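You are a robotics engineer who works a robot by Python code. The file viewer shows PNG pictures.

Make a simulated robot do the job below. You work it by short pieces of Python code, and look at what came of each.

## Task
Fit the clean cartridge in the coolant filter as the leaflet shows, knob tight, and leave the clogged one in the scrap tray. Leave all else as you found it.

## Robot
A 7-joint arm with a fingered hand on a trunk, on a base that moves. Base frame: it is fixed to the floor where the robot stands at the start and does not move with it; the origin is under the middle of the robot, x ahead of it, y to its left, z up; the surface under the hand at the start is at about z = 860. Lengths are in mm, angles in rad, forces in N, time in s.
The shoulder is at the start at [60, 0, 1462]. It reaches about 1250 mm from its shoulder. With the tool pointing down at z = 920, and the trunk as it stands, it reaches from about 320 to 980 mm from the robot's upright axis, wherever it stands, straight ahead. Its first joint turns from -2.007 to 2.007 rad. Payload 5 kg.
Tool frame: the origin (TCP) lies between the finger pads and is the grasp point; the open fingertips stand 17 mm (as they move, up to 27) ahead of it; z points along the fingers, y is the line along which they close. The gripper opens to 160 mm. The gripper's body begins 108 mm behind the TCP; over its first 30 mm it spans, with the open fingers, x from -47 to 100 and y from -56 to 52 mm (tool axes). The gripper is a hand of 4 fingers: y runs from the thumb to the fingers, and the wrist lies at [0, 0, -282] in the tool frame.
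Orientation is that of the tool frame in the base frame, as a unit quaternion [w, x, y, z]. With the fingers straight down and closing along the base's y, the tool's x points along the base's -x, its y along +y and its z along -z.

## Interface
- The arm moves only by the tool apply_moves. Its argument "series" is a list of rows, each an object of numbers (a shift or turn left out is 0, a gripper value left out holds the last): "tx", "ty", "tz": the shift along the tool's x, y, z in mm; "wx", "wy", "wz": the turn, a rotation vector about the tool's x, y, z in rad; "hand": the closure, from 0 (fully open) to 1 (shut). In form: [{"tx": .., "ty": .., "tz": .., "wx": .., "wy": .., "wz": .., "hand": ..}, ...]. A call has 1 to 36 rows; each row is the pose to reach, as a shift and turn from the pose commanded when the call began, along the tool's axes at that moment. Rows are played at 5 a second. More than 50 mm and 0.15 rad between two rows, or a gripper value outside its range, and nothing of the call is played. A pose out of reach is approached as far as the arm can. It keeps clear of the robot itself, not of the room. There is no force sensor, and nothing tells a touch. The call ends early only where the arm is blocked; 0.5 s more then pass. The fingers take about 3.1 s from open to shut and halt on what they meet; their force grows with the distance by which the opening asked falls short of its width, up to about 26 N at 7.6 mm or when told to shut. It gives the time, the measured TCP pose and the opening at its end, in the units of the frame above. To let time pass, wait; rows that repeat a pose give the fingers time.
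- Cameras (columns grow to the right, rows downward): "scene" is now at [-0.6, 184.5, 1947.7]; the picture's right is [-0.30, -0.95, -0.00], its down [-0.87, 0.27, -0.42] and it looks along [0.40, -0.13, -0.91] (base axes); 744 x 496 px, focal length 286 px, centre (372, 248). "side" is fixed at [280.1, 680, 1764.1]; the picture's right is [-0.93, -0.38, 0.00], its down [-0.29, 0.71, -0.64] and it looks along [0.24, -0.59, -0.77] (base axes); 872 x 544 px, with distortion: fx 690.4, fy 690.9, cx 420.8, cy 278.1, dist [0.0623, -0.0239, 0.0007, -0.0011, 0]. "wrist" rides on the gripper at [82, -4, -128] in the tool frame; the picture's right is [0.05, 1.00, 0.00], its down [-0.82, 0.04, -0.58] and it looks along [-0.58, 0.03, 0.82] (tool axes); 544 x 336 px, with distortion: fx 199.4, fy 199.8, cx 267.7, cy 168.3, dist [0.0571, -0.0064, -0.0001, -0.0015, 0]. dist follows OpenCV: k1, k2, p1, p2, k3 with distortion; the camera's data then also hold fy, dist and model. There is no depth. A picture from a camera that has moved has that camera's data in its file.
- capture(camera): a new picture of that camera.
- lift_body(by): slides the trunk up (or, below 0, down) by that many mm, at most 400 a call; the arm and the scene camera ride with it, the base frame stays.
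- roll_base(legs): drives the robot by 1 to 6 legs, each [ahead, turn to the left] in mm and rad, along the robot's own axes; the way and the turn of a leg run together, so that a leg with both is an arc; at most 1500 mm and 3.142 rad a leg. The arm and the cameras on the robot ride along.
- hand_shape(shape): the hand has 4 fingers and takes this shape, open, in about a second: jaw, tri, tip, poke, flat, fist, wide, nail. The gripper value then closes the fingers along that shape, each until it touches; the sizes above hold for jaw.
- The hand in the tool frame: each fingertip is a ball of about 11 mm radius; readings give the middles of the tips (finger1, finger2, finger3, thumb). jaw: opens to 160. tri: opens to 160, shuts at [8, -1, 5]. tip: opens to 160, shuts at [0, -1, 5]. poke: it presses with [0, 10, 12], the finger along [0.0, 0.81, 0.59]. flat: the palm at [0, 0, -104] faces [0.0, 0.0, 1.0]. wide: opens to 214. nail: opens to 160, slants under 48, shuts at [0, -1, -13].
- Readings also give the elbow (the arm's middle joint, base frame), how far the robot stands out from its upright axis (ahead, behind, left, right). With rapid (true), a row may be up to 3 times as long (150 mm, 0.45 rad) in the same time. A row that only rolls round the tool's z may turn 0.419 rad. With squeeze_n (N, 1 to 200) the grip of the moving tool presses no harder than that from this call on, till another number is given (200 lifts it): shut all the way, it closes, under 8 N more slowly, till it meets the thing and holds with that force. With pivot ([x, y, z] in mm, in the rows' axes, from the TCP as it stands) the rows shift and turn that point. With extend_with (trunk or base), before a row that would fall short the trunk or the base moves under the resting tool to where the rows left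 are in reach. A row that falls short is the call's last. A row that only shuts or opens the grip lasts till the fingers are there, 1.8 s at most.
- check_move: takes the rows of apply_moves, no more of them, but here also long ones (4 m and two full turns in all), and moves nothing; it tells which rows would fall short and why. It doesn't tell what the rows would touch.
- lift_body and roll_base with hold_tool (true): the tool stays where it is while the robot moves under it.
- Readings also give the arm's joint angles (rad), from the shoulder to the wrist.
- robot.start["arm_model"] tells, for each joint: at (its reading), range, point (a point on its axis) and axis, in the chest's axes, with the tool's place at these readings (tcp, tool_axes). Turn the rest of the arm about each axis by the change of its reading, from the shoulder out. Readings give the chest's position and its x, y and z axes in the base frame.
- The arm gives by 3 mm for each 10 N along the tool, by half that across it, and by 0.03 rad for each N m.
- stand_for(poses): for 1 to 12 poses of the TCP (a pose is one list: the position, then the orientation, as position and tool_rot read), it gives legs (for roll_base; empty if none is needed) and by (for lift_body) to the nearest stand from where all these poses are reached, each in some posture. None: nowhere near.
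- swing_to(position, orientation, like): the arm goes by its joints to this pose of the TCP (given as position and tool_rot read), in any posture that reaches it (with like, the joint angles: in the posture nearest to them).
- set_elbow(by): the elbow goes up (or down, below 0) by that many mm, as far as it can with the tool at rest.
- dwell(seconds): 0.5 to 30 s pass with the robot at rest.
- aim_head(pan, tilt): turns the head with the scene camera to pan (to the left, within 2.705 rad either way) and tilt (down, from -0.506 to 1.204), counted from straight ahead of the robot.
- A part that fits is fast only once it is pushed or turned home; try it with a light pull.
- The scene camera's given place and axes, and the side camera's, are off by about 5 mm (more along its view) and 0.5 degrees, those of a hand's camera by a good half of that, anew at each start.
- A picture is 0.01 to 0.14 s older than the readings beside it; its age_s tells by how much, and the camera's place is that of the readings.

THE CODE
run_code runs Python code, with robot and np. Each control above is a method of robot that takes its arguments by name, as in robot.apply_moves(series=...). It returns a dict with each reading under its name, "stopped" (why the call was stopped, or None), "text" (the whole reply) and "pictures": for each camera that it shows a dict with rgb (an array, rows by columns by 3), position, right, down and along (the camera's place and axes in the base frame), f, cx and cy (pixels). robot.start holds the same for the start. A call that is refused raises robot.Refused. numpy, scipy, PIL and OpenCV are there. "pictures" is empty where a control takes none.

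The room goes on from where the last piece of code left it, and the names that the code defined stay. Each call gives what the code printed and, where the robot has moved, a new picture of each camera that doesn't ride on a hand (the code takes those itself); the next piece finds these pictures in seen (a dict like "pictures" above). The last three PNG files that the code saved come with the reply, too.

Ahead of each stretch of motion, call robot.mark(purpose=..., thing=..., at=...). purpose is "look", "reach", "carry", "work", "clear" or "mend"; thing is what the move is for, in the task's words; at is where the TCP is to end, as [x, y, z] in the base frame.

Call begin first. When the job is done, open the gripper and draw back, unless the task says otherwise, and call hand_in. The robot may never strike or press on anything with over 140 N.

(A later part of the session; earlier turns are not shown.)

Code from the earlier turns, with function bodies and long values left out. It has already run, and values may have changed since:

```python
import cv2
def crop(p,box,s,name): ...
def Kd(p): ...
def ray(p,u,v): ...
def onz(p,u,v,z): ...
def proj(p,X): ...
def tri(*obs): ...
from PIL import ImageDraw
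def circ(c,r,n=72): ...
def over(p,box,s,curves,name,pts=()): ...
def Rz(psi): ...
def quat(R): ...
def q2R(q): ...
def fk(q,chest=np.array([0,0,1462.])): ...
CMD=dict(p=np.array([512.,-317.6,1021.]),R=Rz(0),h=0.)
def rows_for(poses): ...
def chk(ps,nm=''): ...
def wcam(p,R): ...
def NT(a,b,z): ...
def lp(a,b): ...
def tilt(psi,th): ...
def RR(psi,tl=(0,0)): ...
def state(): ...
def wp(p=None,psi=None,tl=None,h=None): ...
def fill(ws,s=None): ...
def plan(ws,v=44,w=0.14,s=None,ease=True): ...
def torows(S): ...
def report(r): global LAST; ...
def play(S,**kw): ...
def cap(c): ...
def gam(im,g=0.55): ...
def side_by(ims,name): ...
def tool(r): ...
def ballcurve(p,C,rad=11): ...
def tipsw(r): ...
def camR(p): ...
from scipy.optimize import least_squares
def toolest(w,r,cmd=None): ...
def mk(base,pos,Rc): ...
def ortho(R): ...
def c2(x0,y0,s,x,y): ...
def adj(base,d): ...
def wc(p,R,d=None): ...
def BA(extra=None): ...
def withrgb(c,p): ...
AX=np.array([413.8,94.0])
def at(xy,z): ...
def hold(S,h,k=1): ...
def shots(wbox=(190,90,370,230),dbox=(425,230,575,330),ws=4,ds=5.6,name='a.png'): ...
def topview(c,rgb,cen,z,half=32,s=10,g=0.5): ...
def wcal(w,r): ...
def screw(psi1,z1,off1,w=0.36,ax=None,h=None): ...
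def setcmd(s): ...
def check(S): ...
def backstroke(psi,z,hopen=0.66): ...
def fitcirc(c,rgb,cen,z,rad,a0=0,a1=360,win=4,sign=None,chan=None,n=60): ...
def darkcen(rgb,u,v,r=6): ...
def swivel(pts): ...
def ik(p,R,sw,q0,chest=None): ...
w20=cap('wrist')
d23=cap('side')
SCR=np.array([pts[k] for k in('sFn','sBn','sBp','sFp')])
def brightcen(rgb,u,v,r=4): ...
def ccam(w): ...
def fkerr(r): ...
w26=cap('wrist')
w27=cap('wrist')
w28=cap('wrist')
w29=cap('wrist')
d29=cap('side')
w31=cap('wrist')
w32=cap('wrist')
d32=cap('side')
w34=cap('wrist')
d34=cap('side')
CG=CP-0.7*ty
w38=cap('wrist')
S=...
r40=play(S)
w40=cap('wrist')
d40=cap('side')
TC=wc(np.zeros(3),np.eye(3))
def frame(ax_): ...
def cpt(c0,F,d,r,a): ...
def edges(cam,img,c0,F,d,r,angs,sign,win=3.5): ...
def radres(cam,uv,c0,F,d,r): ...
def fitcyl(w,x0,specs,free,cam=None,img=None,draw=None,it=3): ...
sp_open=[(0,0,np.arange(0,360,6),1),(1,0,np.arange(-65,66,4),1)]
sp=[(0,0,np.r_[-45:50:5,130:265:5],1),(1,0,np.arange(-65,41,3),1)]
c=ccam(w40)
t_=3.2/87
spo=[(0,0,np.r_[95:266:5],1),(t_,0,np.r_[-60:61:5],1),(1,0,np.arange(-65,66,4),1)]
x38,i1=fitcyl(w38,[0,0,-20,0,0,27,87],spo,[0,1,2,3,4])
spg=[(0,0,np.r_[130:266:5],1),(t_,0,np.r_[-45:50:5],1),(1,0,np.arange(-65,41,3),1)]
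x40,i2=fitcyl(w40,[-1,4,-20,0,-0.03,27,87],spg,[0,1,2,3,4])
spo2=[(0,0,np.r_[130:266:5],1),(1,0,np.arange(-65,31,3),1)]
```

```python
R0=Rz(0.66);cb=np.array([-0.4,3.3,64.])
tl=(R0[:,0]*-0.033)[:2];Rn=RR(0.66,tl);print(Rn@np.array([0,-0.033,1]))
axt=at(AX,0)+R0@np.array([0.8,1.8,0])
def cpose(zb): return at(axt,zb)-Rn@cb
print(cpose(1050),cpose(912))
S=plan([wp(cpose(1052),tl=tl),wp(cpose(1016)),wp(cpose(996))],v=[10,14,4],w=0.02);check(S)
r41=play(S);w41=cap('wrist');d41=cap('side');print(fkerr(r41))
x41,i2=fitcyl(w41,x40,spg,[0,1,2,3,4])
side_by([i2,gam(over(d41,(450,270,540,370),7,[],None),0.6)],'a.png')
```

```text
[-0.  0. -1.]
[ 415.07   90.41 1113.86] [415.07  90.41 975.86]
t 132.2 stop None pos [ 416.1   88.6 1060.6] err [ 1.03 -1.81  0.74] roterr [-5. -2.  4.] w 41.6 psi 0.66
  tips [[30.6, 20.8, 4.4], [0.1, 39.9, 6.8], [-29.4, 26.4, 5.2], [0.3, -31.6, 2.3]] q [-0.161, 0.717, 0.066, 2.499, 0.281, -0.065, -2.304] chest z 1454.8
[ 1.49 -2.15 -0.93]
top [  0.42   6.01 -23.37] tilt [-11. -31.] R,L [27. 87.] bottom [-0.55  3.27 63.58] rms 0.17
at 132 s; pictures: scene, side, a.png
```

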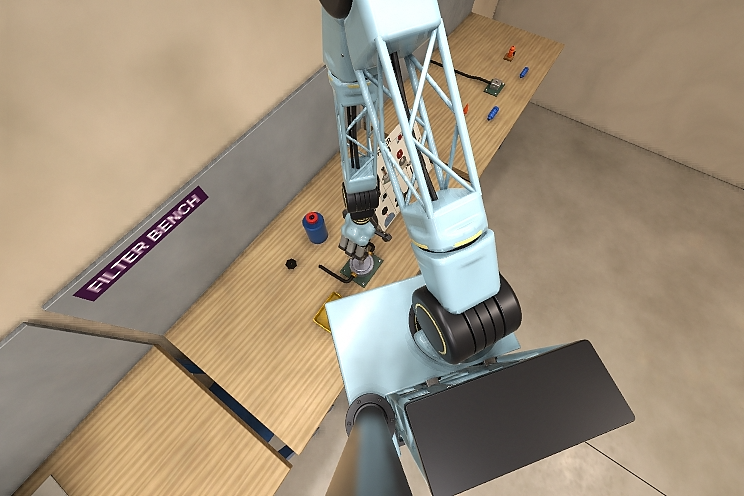

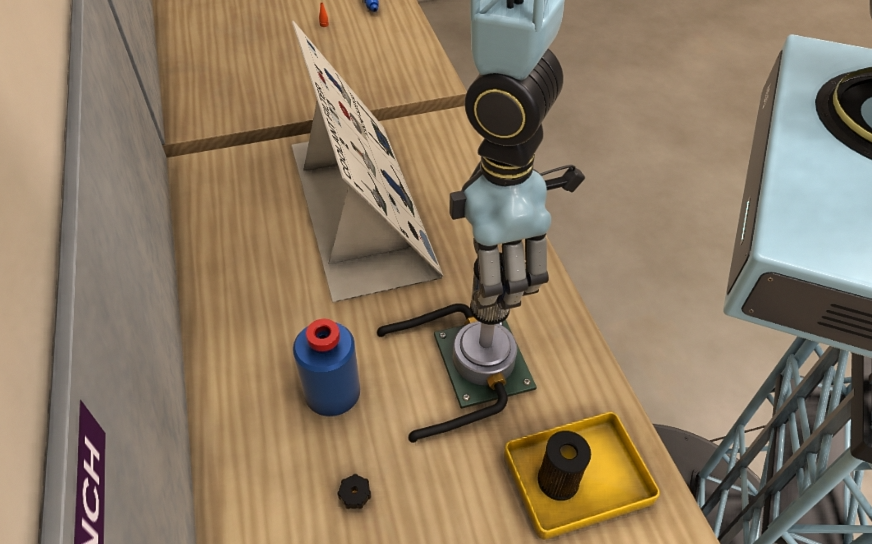

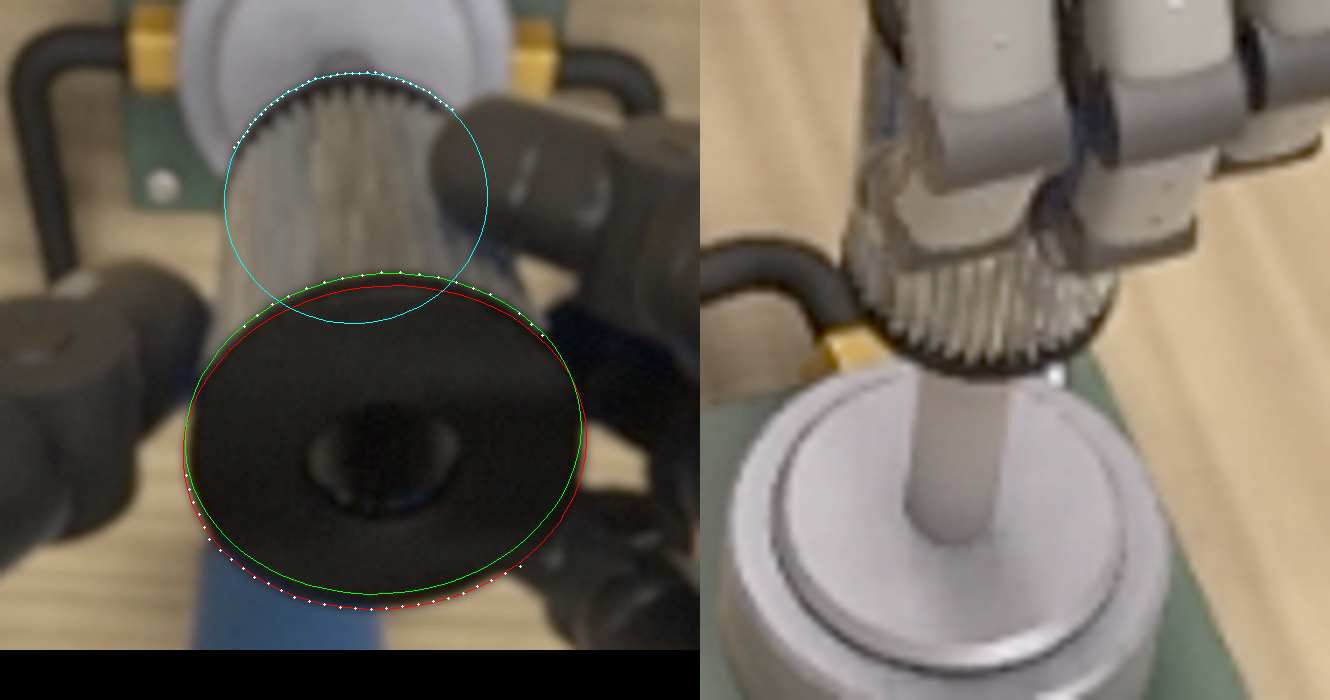

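```python
S=plan([wp(cpose(922)),wp(cpose(908.5))],v=[16,4]);check(S)
r42=play(S);w42=cap('wrist');d42=cap('side');print(fkerr(r42))
x42,i2=fitcyl(w42,x40,spg,[0,1,2,3,4])
side_by([gam(over(w32,(190,60,350,270),3.5,[],None),0.6),gam(over(w42,(190,60,350,270),3.5,[],None),0.6)],'a.png')
side_by([gam(over(d,(450,300,540,400),7,[],None),0.6) for d in(d32,d42)],'b.png')
```

```text
t 134.4 stop None pos [414.7  88.5 976.3] err [-0.37 -1.91  3.94] roterr [-1. -7.  4.] w 41.0 psi 0.66
  tips [[30.6, 20.8, 4.4], [-0.3, 38.1, 7.3], [-30.0, 25.9, 4.7], [0.2, -31.9, 3.9]] q [-0.086, 0.942, 0.134, 2.428, 0.358, -0.229, -2.417] chest z 1455.7
[-0.23 -0.23  4.64]
top [  0.2    5.64 -23.92] tilt [ -4. -28.] R,L [27. 87.] bottom [-0.14  3.24 63.05] rms 0.16
at 134 s; pictures: scene, side, a.png, b.png
```

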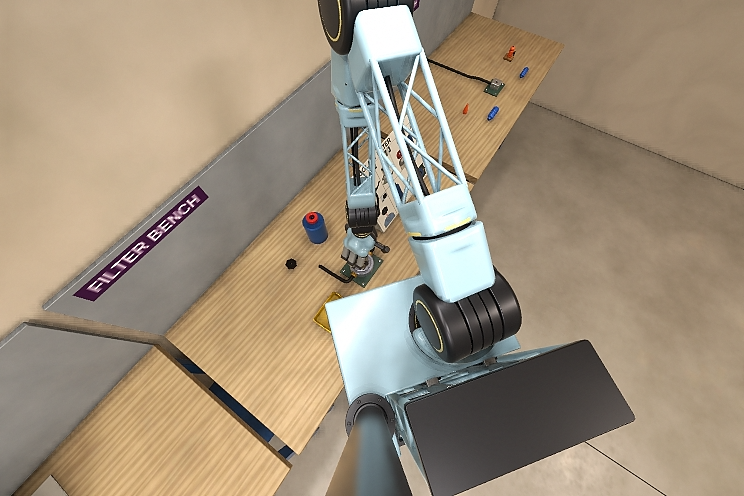

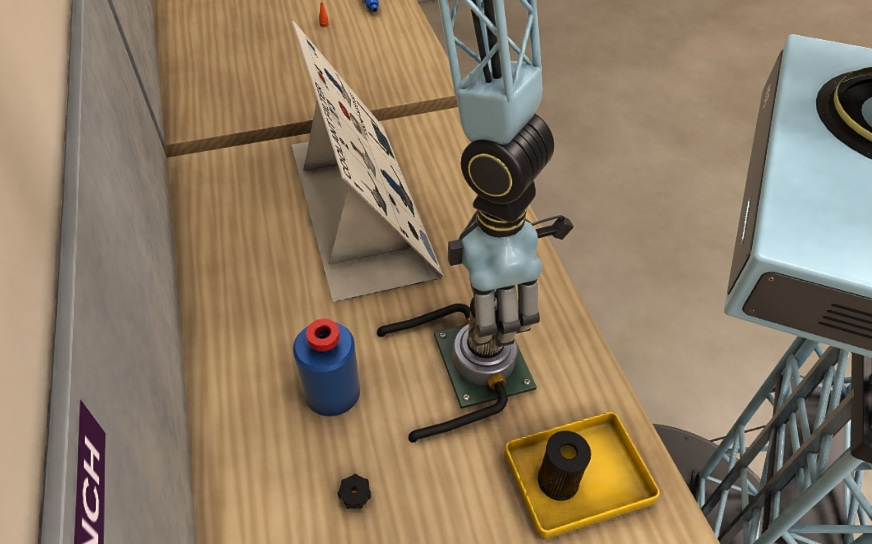

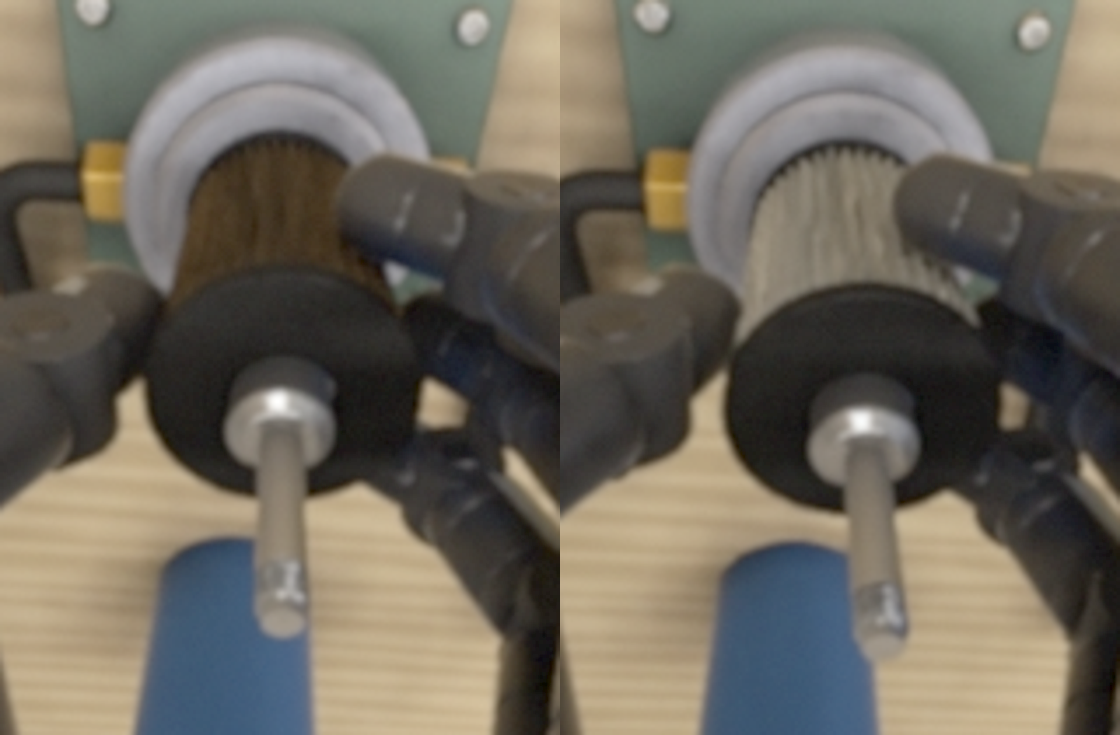

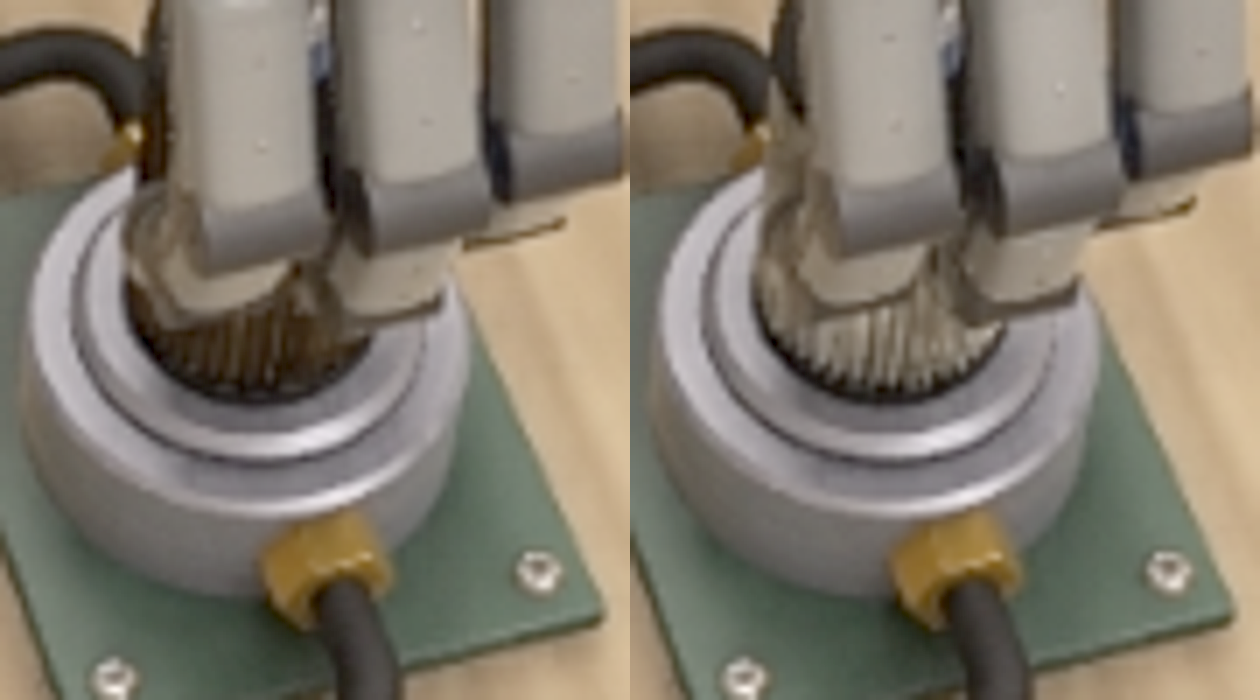

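```python
robot.mark(purpose='clear',thing='clean cartridge',at=[414,93,1075])
S=plan([wp(cpose(912),h=0.78)]);S=hold(S,0.5,1);r43=play(S)
robot.mark(purpose='reach',thing='red ring of the coolant filter',at=[604.8,230.8,1012.5])
B3=np.array([604.8,230.8])
S=plan([wp(at(AX,1055),tl=(0,0),h=0.45),wp(at(AX+[14,10],1084),h=0.4),wp([540,185,1080],0.68,h=0.2),wp(at(B3,1060),0.7,h=0.0)],v=[36,36,44,36]);check(S)
r=play(S)
r44=robot.hand_shape(shape='tip');CMD['h']=0.;report(r44);print(fkerr(r44))
w44=cap('wrist');d44=cap('side')
c=ccam(w44)
side_by([gam(over(c,(225,75,315,170),8,[circ([*B3,1012],22.3),circ([*B3,1012],10.5),circ([*B3,1000],22.3),circ([*B3,980],41.5)],None),0.7)]+[gam(over(d,(460,275,520,375),7,[],None),0.6) for d in (d29,d44)],'a.png')
```

```text
t 136.5 stop None pos [414.7  88.6 977. ] err [-0.37 -1.81  1.14] roterr [ 2. -2.  4.] w 80.2 psi 0.66
  tips [[29.5, 49.6, 5.9], [0.1, 54.5, 6.3], [-29.6, 50.1, 7.0], [-0.3, -52.6, 4.2]] q [-0.086, 0.944, 0.134, 2.426, 0.356, -0.225, -2.416] chest z 1455.4
t 139.0 stop None pos [ 603.3  231.6 1060.9] err [-1.5  0.8  0.9] roterr [-0.  6.  2.] w 120.7 psi 0.7
  tips [[30.6, 74.2, 6.4], [0.9, 73.8, 6.8], [-30.0, 74.0, 6.8], [0.6, -75.6, 3.2]] q [-0.559, 0.84, -0.194, 1.972, 0.414, 0.374, -2.234] chest z 1455.5
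t 140.0 stop None pos [ 603.6  231.5 1060.9] err [-1.2  0.7  0.9] roterr [3. 3. 5.] w 159.4 psi 0.7
  tips [[29.9, 118.9, -10.4], [0.6, 90.5, 5.9], [-29.7, 119.0, -10.1], [-0.4, -93.3, 3.5]] q [-0.557, 0.838, -0.192, 1.974, 0.414, 0.368, -2.238] chest z 1455.5
[-0.68  1.49  0.28]
at 140 s; pictures: scene, side, a.png
```

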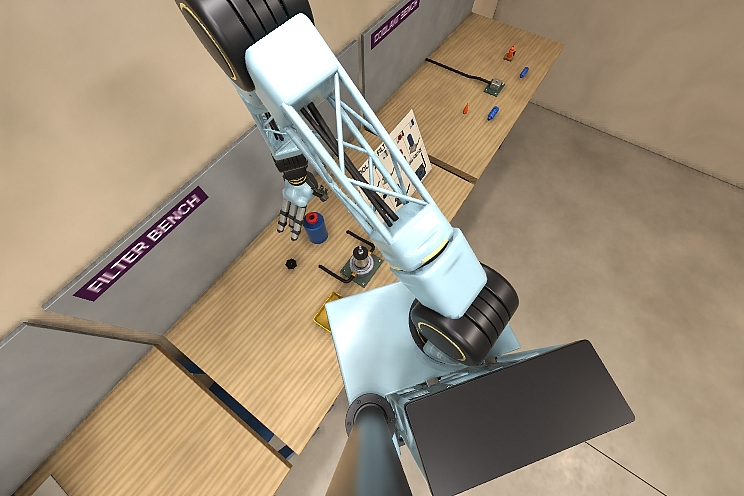

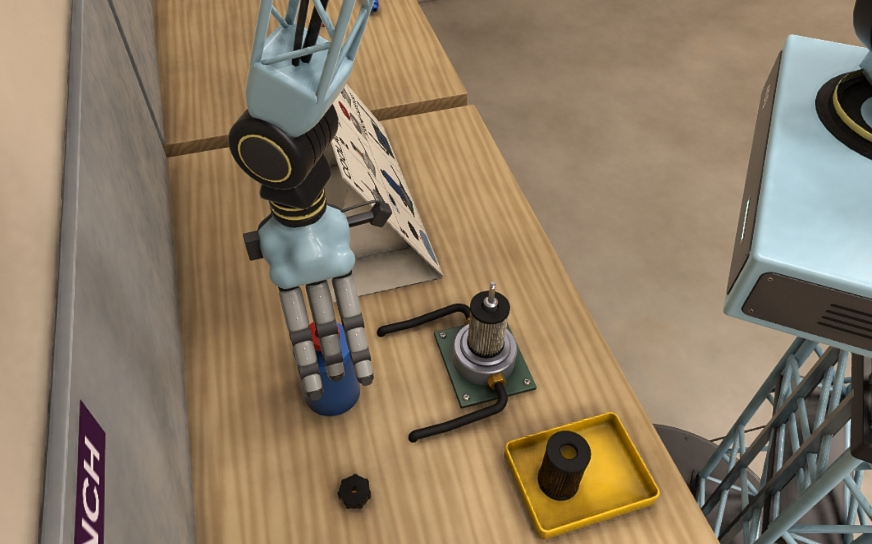

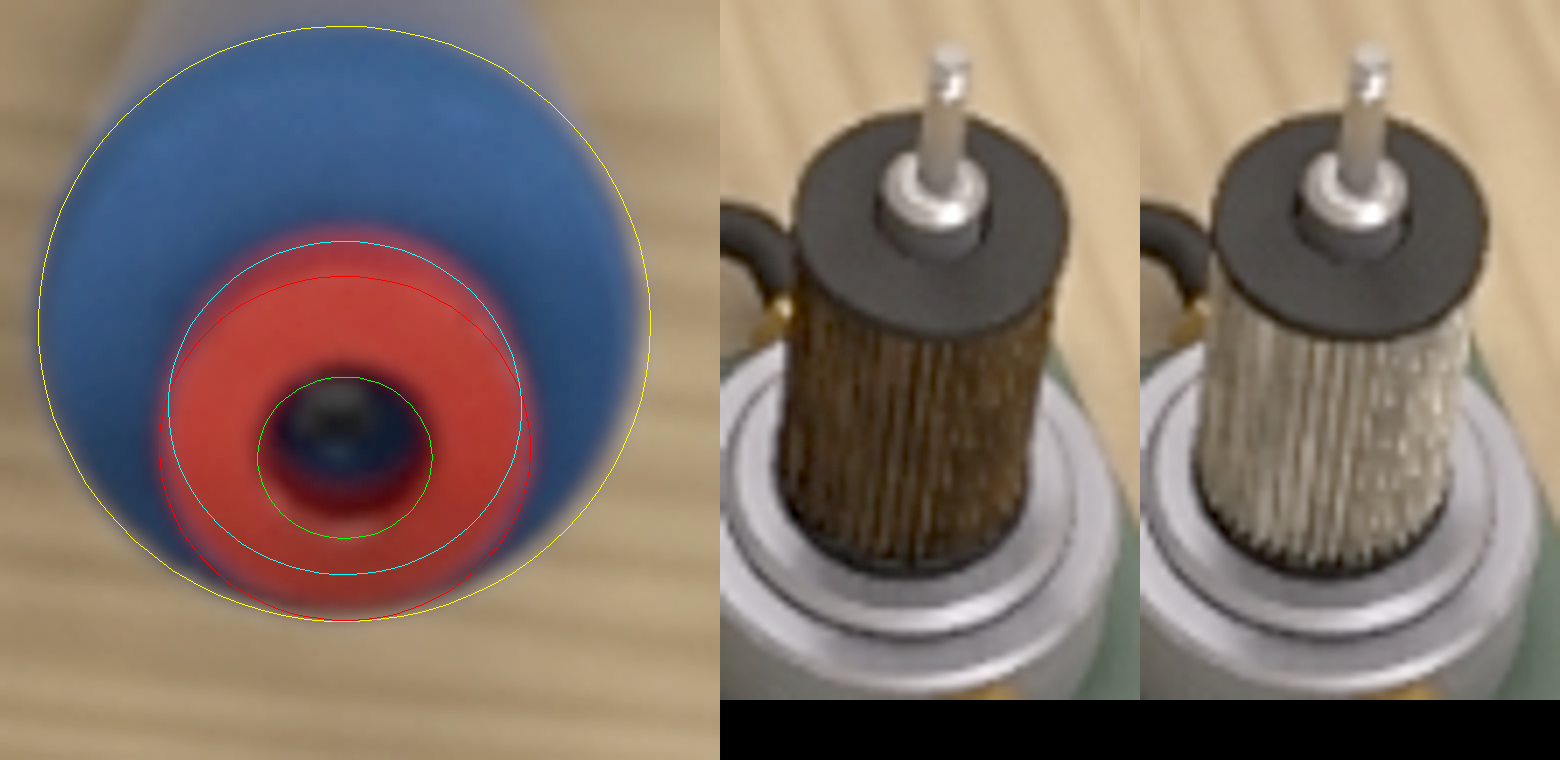

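```python
B3=np.array([604.2,230.2])
S=plan([wp(at(B3,1032),h=0.45),wp(at(B3,1018),h=0.6),wp(at(B3,1011.5),h=0.62)],v=[10,6,4]);S=hold(S,0.9,2);check(S)
r45=play(S,squeeze_n=10);print(fkerr(r45));w45=cap('wrist')
assert 35<r45['width']<48
robot.mark(purpose='carry',thing='red ring of the coolant filter',at=[413.8,94,1013])
S=plan([wp(at(B3,1030)),wp([560,198,1070]),wp([455,123,1086],0.62),wp(at(AX,1072),0.6)],v=[10,36,44,30]);check(S)
r46=play(S);print(fkerr(r46));w46=cap('wrist');d46=cap('side')
side_by([gam(over(w,(205,90,335,215),4,[],None),0.7) for w in(w29,w45,w46)],'a.png')
```

```text
t 143.6 stop None pos [ 603.5  228.8 1011.3] err [-0.7 -1.4 -0.2] roterr [3. 3. 5.] w 37.1 psi 0.7
  tips [[29.7, 108.3, -2.2], [-0.1, 28.7, 6.0], [-30.3, 105.9, -0.5], [0.0, -32.5, 4.1]] q [-0.517, 0.925, -0.143, 1.948, 0.412, 0.298, -2.241] chest z 1455.6
[-0.92 -0.71 -0.44]
t 146.1 stop None pos [ 414.1   94.  1071.4] err [ 0.3  0.  -0.6] roterr [-1.  4.  7.] w 37.1 psi 0.6
  tips [[30.7, 100.0, 3.1], [-0.1, 28.7, 6.0], [-29.8, 94.6, 4.5], [-0.2, -31.6, 4.1]] q [-0.225, 0.684, 0.033, 2.512, 0.384, -0.054, -2.311] chest z 1455.6
[ 0.39 -0.77 -0.79]
at 146 s; pictures: scene, side, a.png
```

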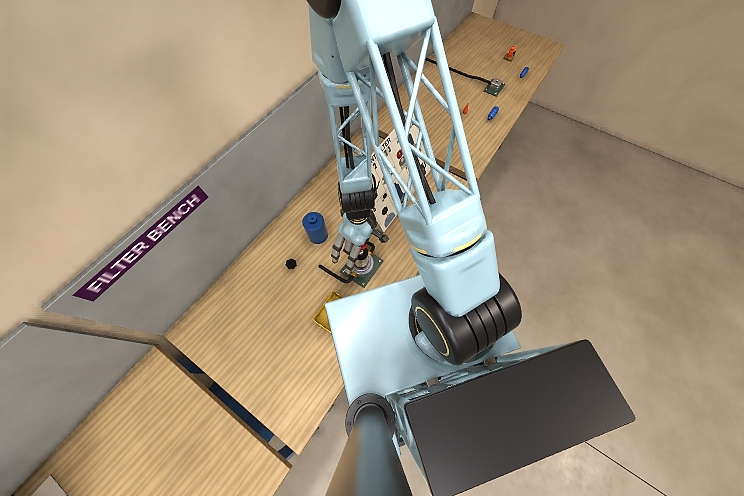

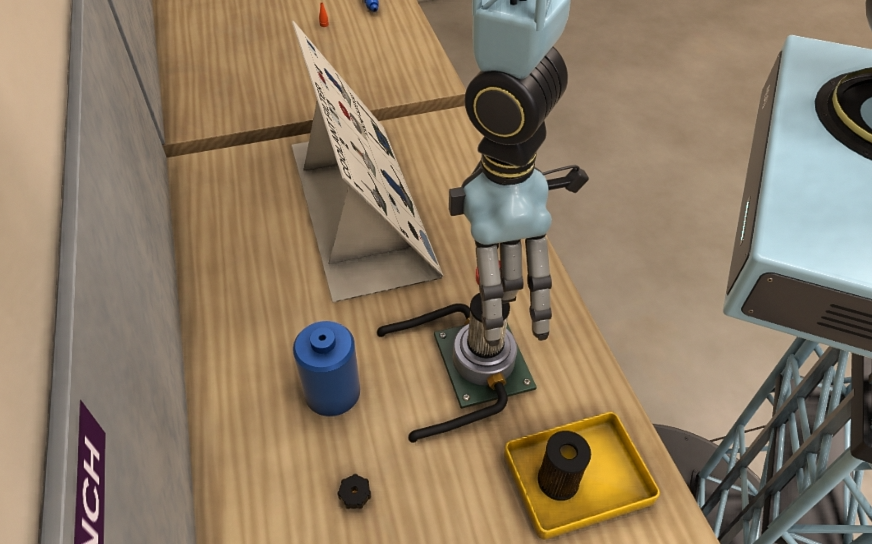

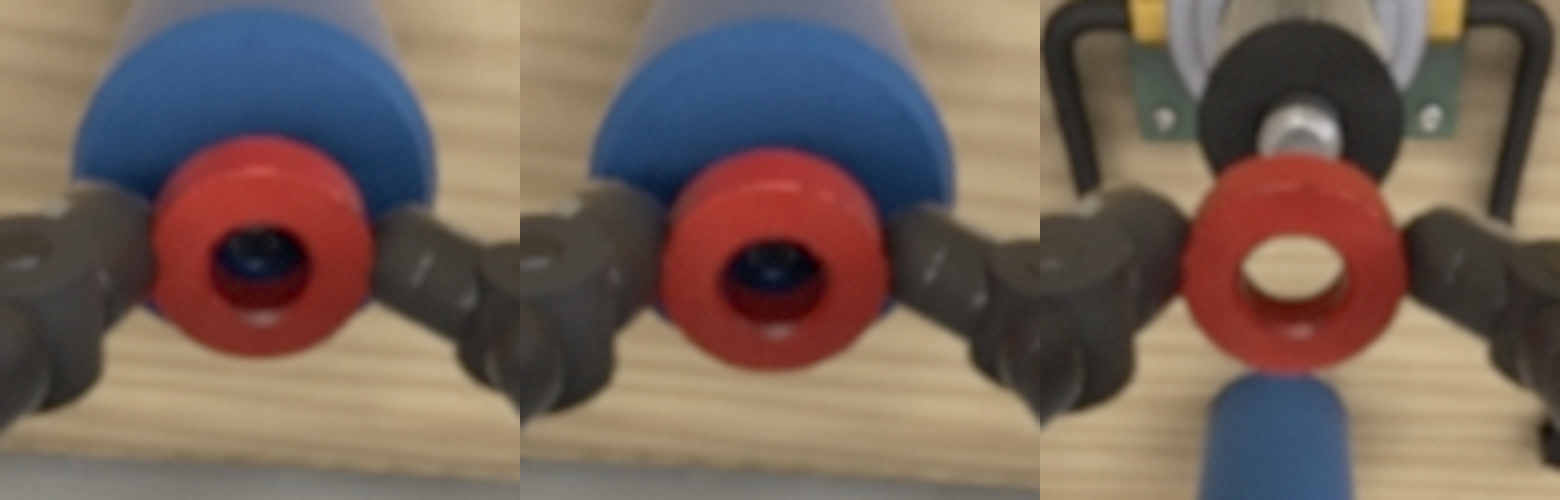

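```python
def redimg(w):
    a=w['rgb'].astype(np.float32);return -(a[...,0]-1.3*a[...,1])
spr=[(0,0,np.r_[120:241:5],1),(1,0,np.r_[-60:61:5],1),(0,-11.8,np.r_[-55:56:8],-1)]
xs={}
ims=[]
for nm,w in(('w27',w27),('w29',w29),('w45',w45),('w46',w46)):
    print(nm,end=' ');xs[nm],im=fitcyl(w,[0,0,1,0,0,22.3,12],spr[:2],[0,1,2],img=redimg(w),draw=(225,115,315,200));ims.append(im)
side_by(ims[1:],'a.png')
# cartridge top in the tool frame
xc,im=fitcyl(w46,[0,1,72,0,0,27,3.2],[(1,0,np.r_[-70:71:5],1),(0,0,np.r_[85:115:5,245:275:5],1)],[0,1],draw=(225,80,315,170))
im.save('b.png')
print('w31',end=' ');_=fitcyl(w31,[0,1,80,0,0,27,3.2],[(0,0,np.r_[100:160:5,200:260:5],1)],[0,1])
```

```text
w27 top [-0.77  0.78  3.59] tilt [0. 0.] R,L [22.3 12. ] bottom [-0.77  0.78 15.59] rms 0.78
w29 top [-0.3   1.49  3.76] tilt [0. 0.] R,L [22.3 12. ] bottom [-0.3   1.49 15.76] rms 0.16
w45 top [-1.81  0.29  1.11] tilt [0. 0.] R,L [22.3 12. ] bottom [-1.81  0.29 13.11] rms 0.12
w46 top [-2.74  0.23  1.99] tilt [0. 0.] R,L [22.3 12. ] bottom [-2.74  0.23 13.99] rms 0.36
top [ 0.8   2.13 72.  ] tilt [0. 0.] R,L [27.   3.2] bottom [ 0.8   2.13 75.2 ] rms 0.32
w31 top [ 0.24  1.11 80.  ] tilt [0. 0.] R,L [27.   3.2] bottom [ 0.24  1.11 83.2 ] rms 0.1
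at 146 s; pictures: a.png, b.png
```

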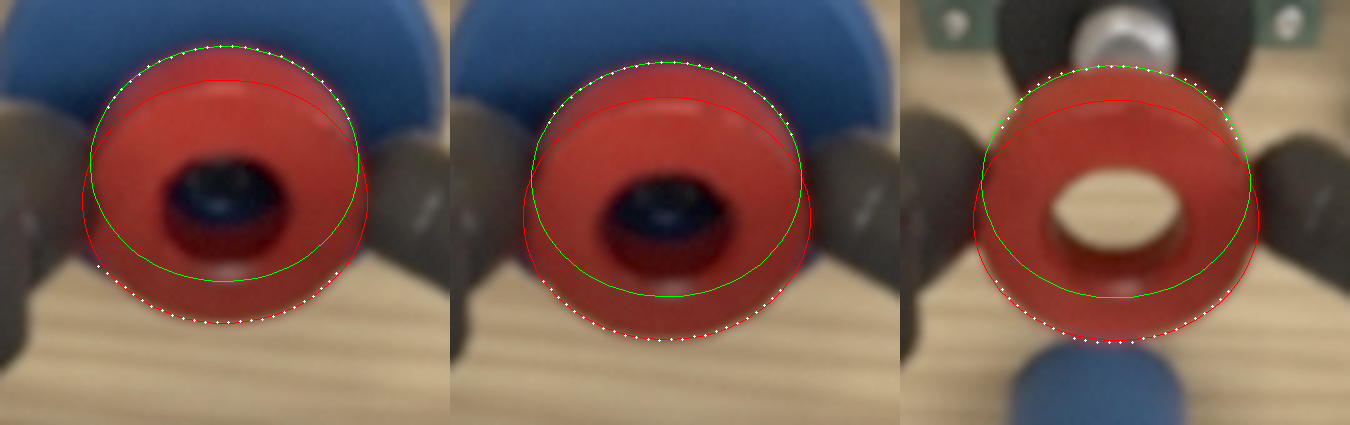

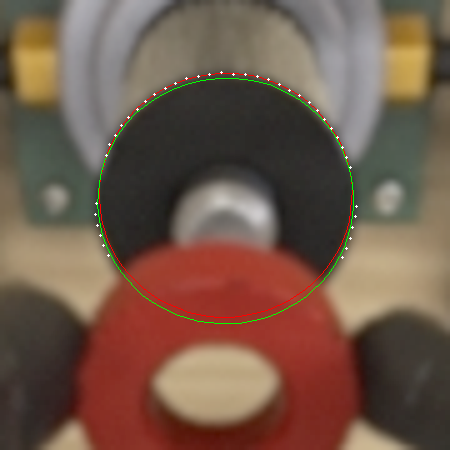

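```python
AR2=(at(AX,0)+Rz(0.6)@np.array([2.0,1.7,0]))[:2]
S=plan([wp(at(AR2,1062)),wp(at(AR2,1024))],v=[8,12]);check(S)
r47=play(S);print(fkerr(r47));w47=cap('wrist');d47=cap('side')
x47,im=fitcyl(w47,xs['w46'],spr[:2],[0,1,2],img=redimg(w47))
side_by([gam(over(w,(225,105,315,205),6,[],None),0.7) for w in(w27,w28,w47)],'a.png')
g=w47['rgb'].astype(np.float32).max(2)
xc,im=fitcyl(w47,[0,1,24,0,0,27,3.2],[(1,0,np.r_[-60:61:5],1)],[0,1],draw=(225,100,315,200));im.save('b.png')
print('w28',end=' ');xc,im=fitcyl(w28,[0,1,27.5,0,0,27,3.2],[(1,0,np.r_[-60:61:5],1)],[0,1],draw=(225,100,315,200))
print('w27',end=' ');xc,im=fitcyl(w27,[0,1,13.8,0,0,27,3.2],[(1,0,np.r_[-60:61:5],1)],[0,1],draw=(225,100,315,200))
```

```text
t 147.8 stop None pos [ 412.6   93.9 1023.6] err [ 1.41 -0.37 -0.4 ] roterr [-1.  4.  7.] w 37.1 psi 0.6
  tips [[30.7, 100.0, 3.1], [-0.1, 28.7, 6.0], [-29.8, 94.6, 4.5], [-0.2, -31.6, 4.1]] q [-0.169, 0.817, 0.093, 2.48, 0.428, -0.162, -2.367] chest z 1456.4
[0.53 0.11 0.13]
top [-1.6   0.19  0.94] tilt [0. 0.] R,L [22.3 12. ] bottom [-1.6   0.19 12.94] rms 0.24
top [-0.06 -0.24 24.  ] tilt [0. 0.] R,L [27.   3.2] bottom [-0.06 -0.24 27.2 ] rms 0.11
w28 top [ 1.57 -0.13 27.5 ] tilt [0. 0.] R,L [27.   3.2] bottom [ 1.57 -0.13 30.7 ] rms 1.51
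w27 top [-0.43  1.04 13.8 ] tilt [0. 0.] R,L [27.   3.2] bottom [-0.43  1.04 17.  ] rms 1.57
at 148 s; pictures: scene, side, a.png, b.png
```

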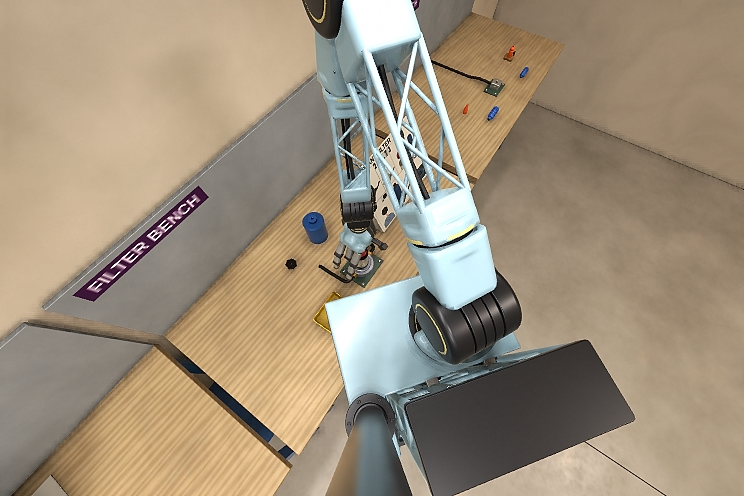

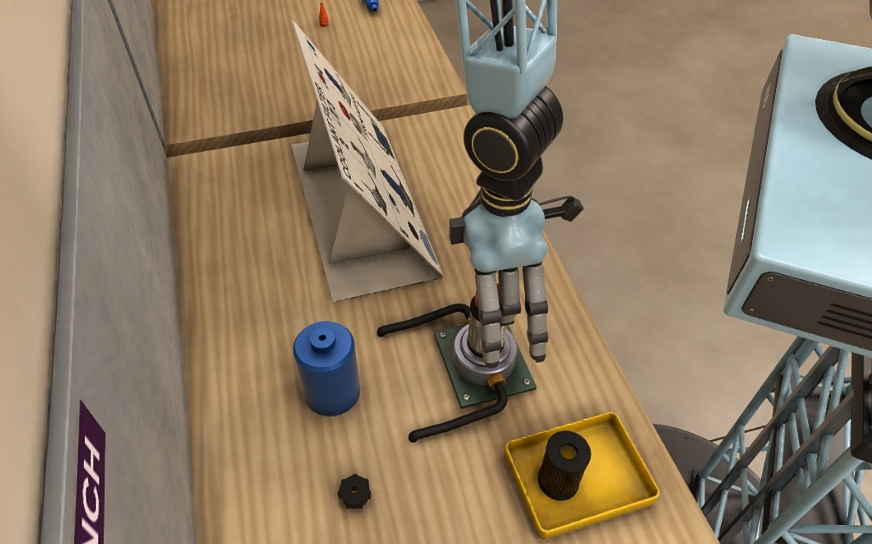

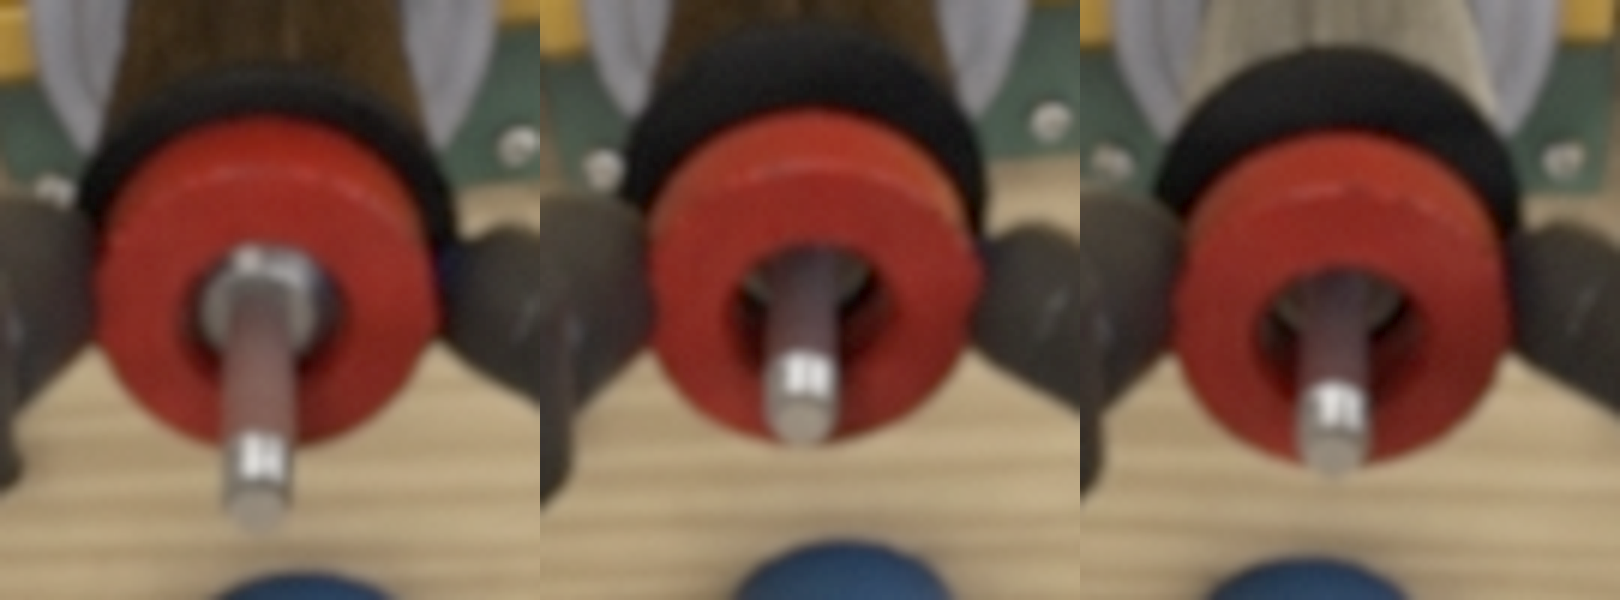

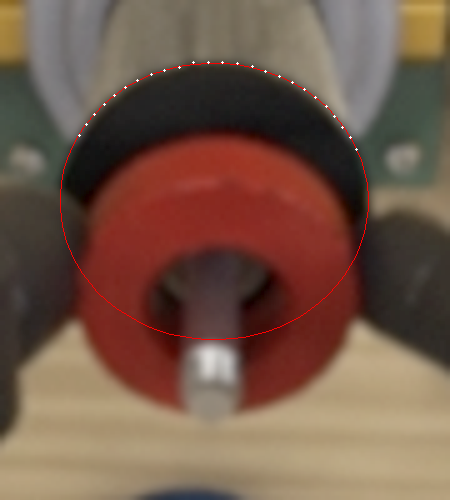

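```python
AR3=(at(AR2,0)+Rz(0.6)@np.array([0.6,-0.3,0]))[:2]
S=plan([wp(at(AR3,1011.5))],v=3.5);check(S)
r48=play(S);print(fkerr(r48));w48=cap('wrist');d48=cap('side')
side_by([gam(over(w,(225,105,315,205),6,[],None),0.7) for w in(w27,w48)],'a.png')
```

```text
t 149.2 stop None pos [ 411.1   93.9 1015.3] err [0.24 0.21 3.8 ] roterr [ 6.  2. -1.] w 39.4 psi 0.6
  tips [[30.7, 100.0, 3.1], [0.6, 28.5, 4.6], [-29.8, 94.6, 4.5], [-0.5, -32.3, 4.4]] q [-0.143, 0.843, 0.112, 2.478, 0.408, -0.192, -2.356] chest z 1456.5
[-0.44  0.2   3.77]
at 149 s; pictures: scene, side, a.png
```

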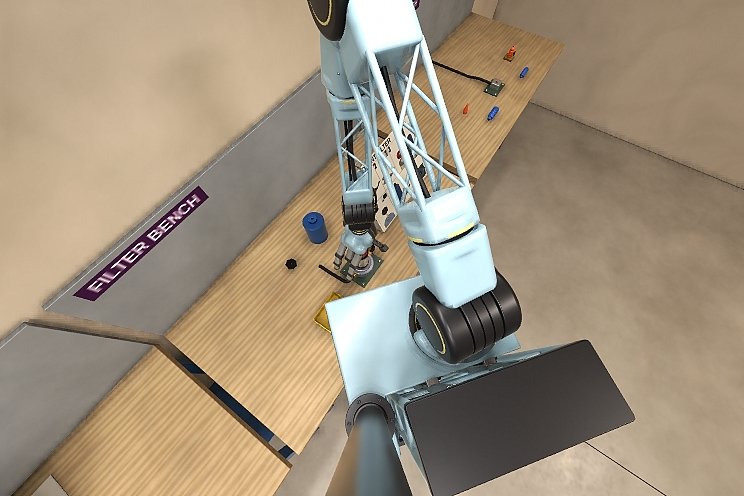

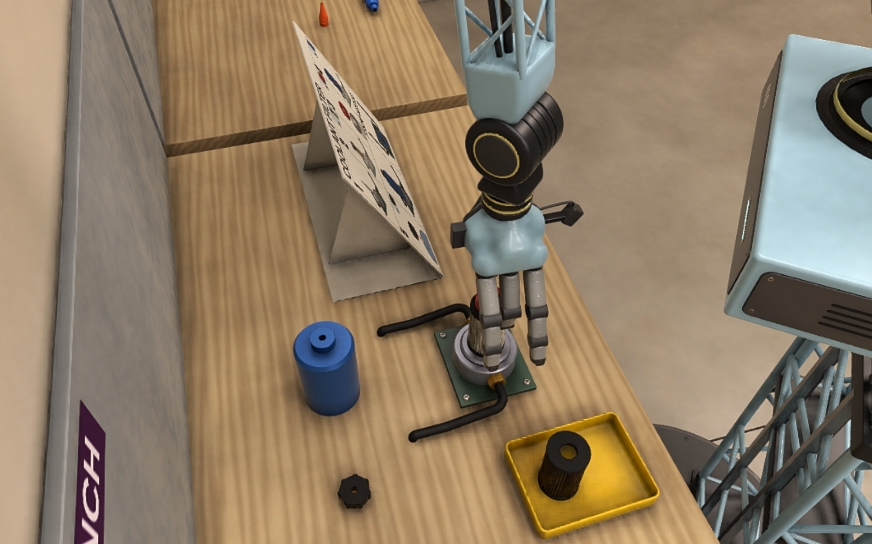

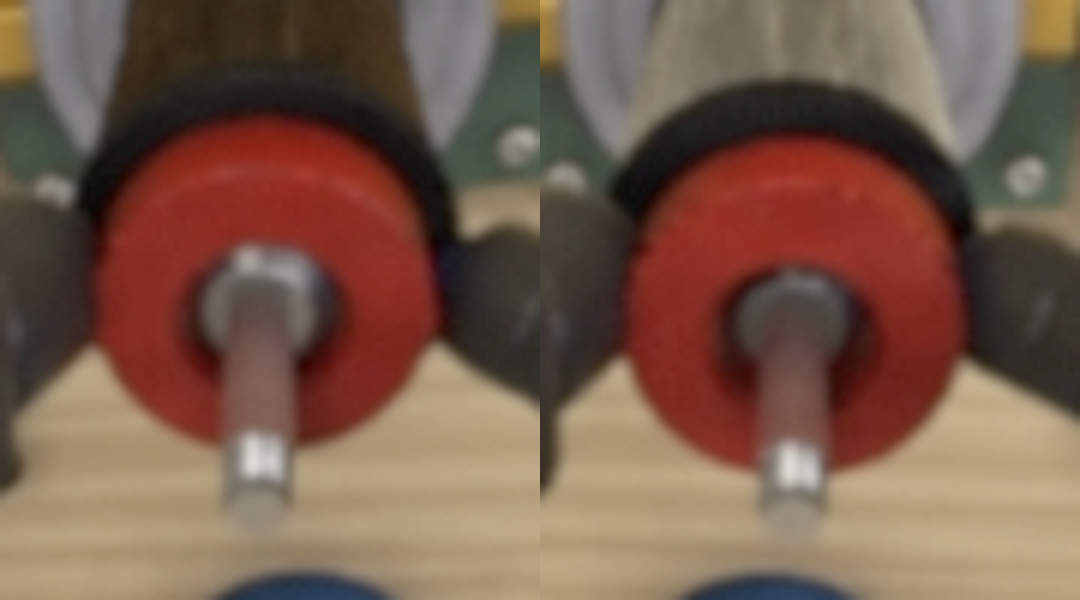

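```python
robot.mark(purpose='clear',thing='red ring of the coolant filter',at=[411,94,1080])
S=plan([wp(at(AR3,1015),h=0.72)]);S=hold(S,0.58,1);r49=play(S,squeeze_n=200);w49=cap('wrist');d49=cap('side')
side_by([gam(over(w,(225,105,315,205),6,[],None),0.7) for w in(w26,w48,w49)],'a.png')
```

```text
t 150.7 stop None pos [ 411.8   92.9 1016.7] err [ 0.94 -0.79  1.7 ] roterr [ 3. -3.  1.] w 66.3 psi 0.6
  tips [[29.8, 123.2, -14.5], [0.0, 44.1, 6.8], [-30.1, 122.0, -12.7], [0.2, -45.5, 4.2]] q [-0.152, 0.841, 0.106, 2.48, 0.414, -0.195, -2.354] chest z 1456.4
at 151 s; pictures: scene, side, a.png
```

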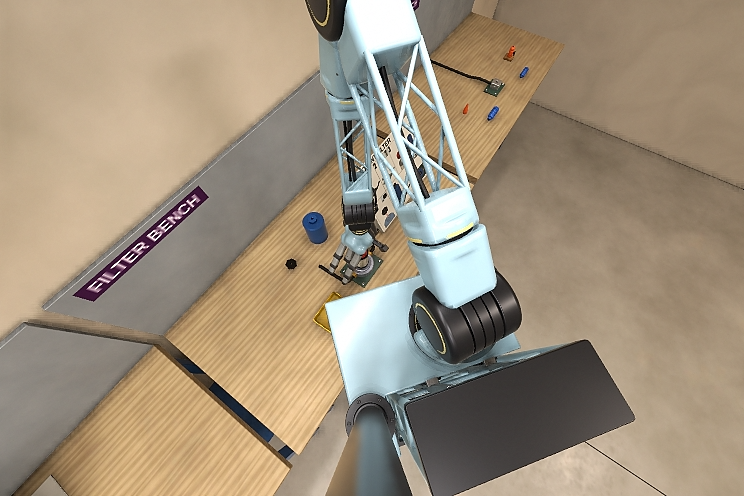

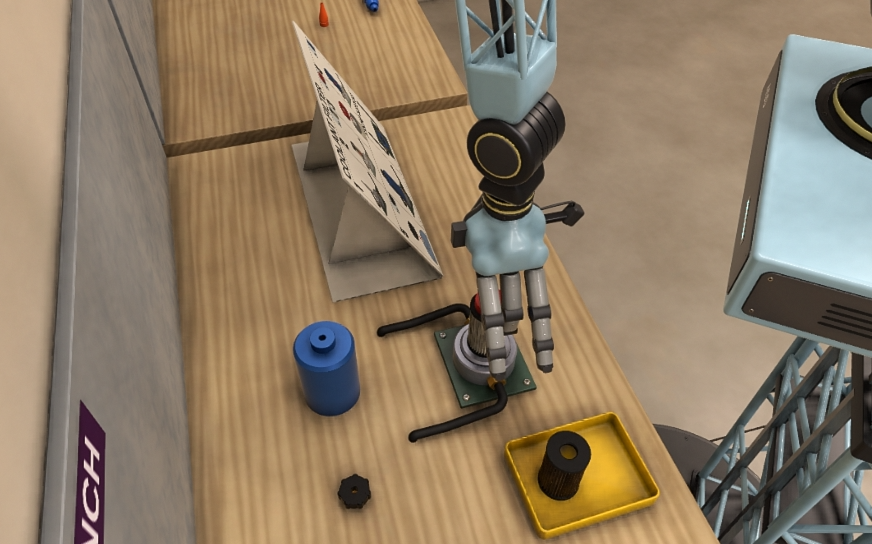

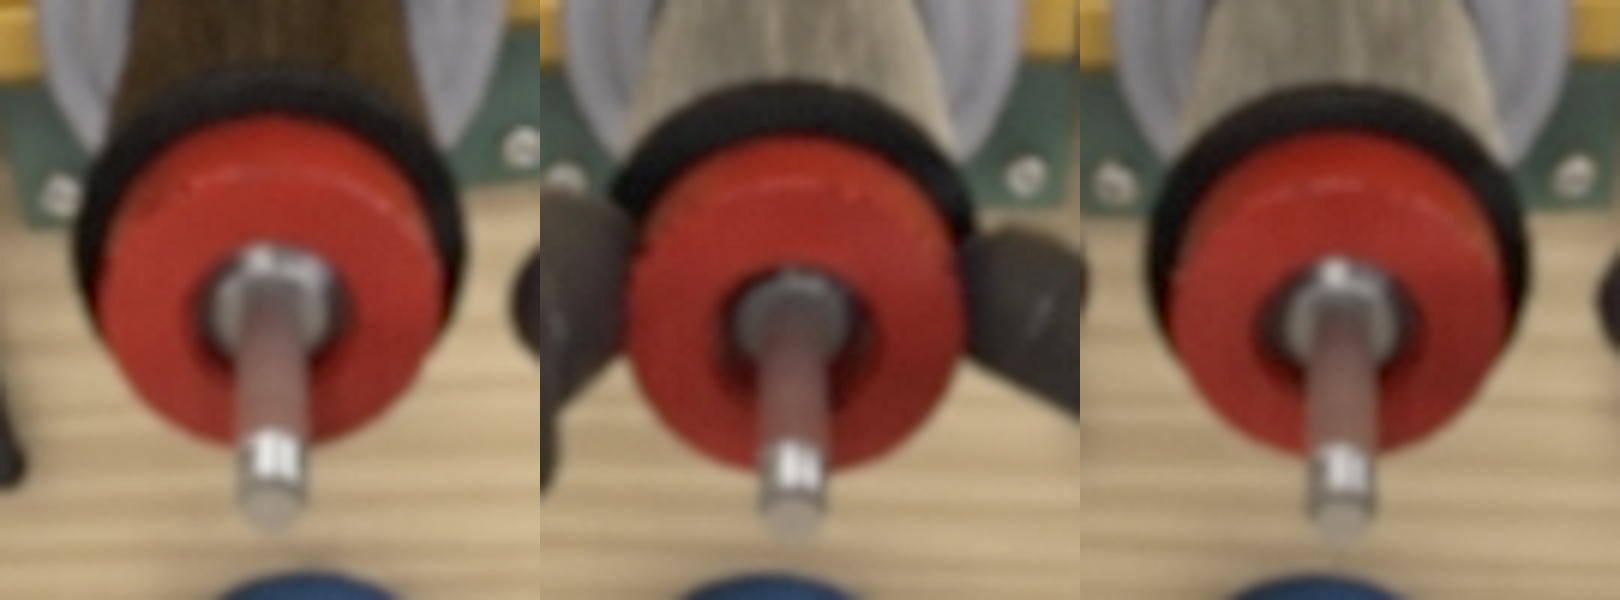

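```python
robot.mark(purpose='reach',thing='blue bowl of the coolant filter',at=[605.2,230,957.5])
B4=np.array([605.2,229.9])
S=plan([wp(at(AR3,1060),h=0.5),wp(at(AX+[14,10],1084),0.62,h=0.4),wp([540,185,1075],0.82,h=0.2),wp(at(B4,1040),0.9,h=0.0)],v=[26,36,44,36]);check(S)
r=play(S)
r50=robot.hand_shape(shape='jaw');CMD['h']=0.;report(r50);print(fkerr(r50))
w50=cap('wrist');d50=cap('side')
def blueimg(w):
    a=w['rgb'].astype(np.float32);return -(a[...,2]-a[...,0])
xb,im=fitcyl(w50,[0,0,60,0,0,41.5,120],[(0,0,np.r_[70:150:5,210:290:5],1)],[0,1,2],img=blueimg(w50),draw=(215,60,325,180))
xb20,_=fitcyl(w20,[0,0,72,0,0,41.5,120],[(0,0,np.r_[70:150:5,210:290:5],1)],[0,1,2],img=blueimg(w20),draw=(215,60,325,180))
side_by([im]+[gam(over(d,(460,275,520,375),6,[],None),0.7) for d in (d23,d50)],'a.png')
```

```text
t 153.4 stop None pos [ 603.6  228.2 1040.4] err [-1.6 -1.7  0.4] roterr [0. 0. 0.] w 125.3 psi 0.9
  tips [[29.6, 124.3, -15.2], [0.0, 77.5, 7.3], [-30.3, 125.8, -15.8], [-0.1, -78.6, 5.0]] q [-0.506, 0.867, -0.134, 1.969, 0.326, 0.325, -2.363] chest z 1455.9
t 154.4 stop None pos [ 603.7  228.1 1040.4] err [-1.5 -1.8  0.4] roterr [ 1. -2.  0.] w 159.7 psi 0.9
  tips [[30.6, 90.1, 5.8], [-0.3, 91.0, 6.9], [-29.6, 91.7, 6.6], [0.0, -91.5, 4.3]] q [-0.504, 0.867, -0.133, 1.97, 0.326, 0.323, -2.365] chest z 1455.9
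[-1.   -2.63  0.99]
top [-3.46  1.35 63.8 ] tilt [0. 0.] R,L [ 41.5 120. ] bottom [ -3.46   1.35 183.8 ] rms 0.2
top [ 0.39  2.41 69.58] tilt [0. 0.] R,L [ 41.5 120. ] bottom [  0.39   2.41 189.58] rms 0.95
at 154 s; pictures: scene, side, a.png
```

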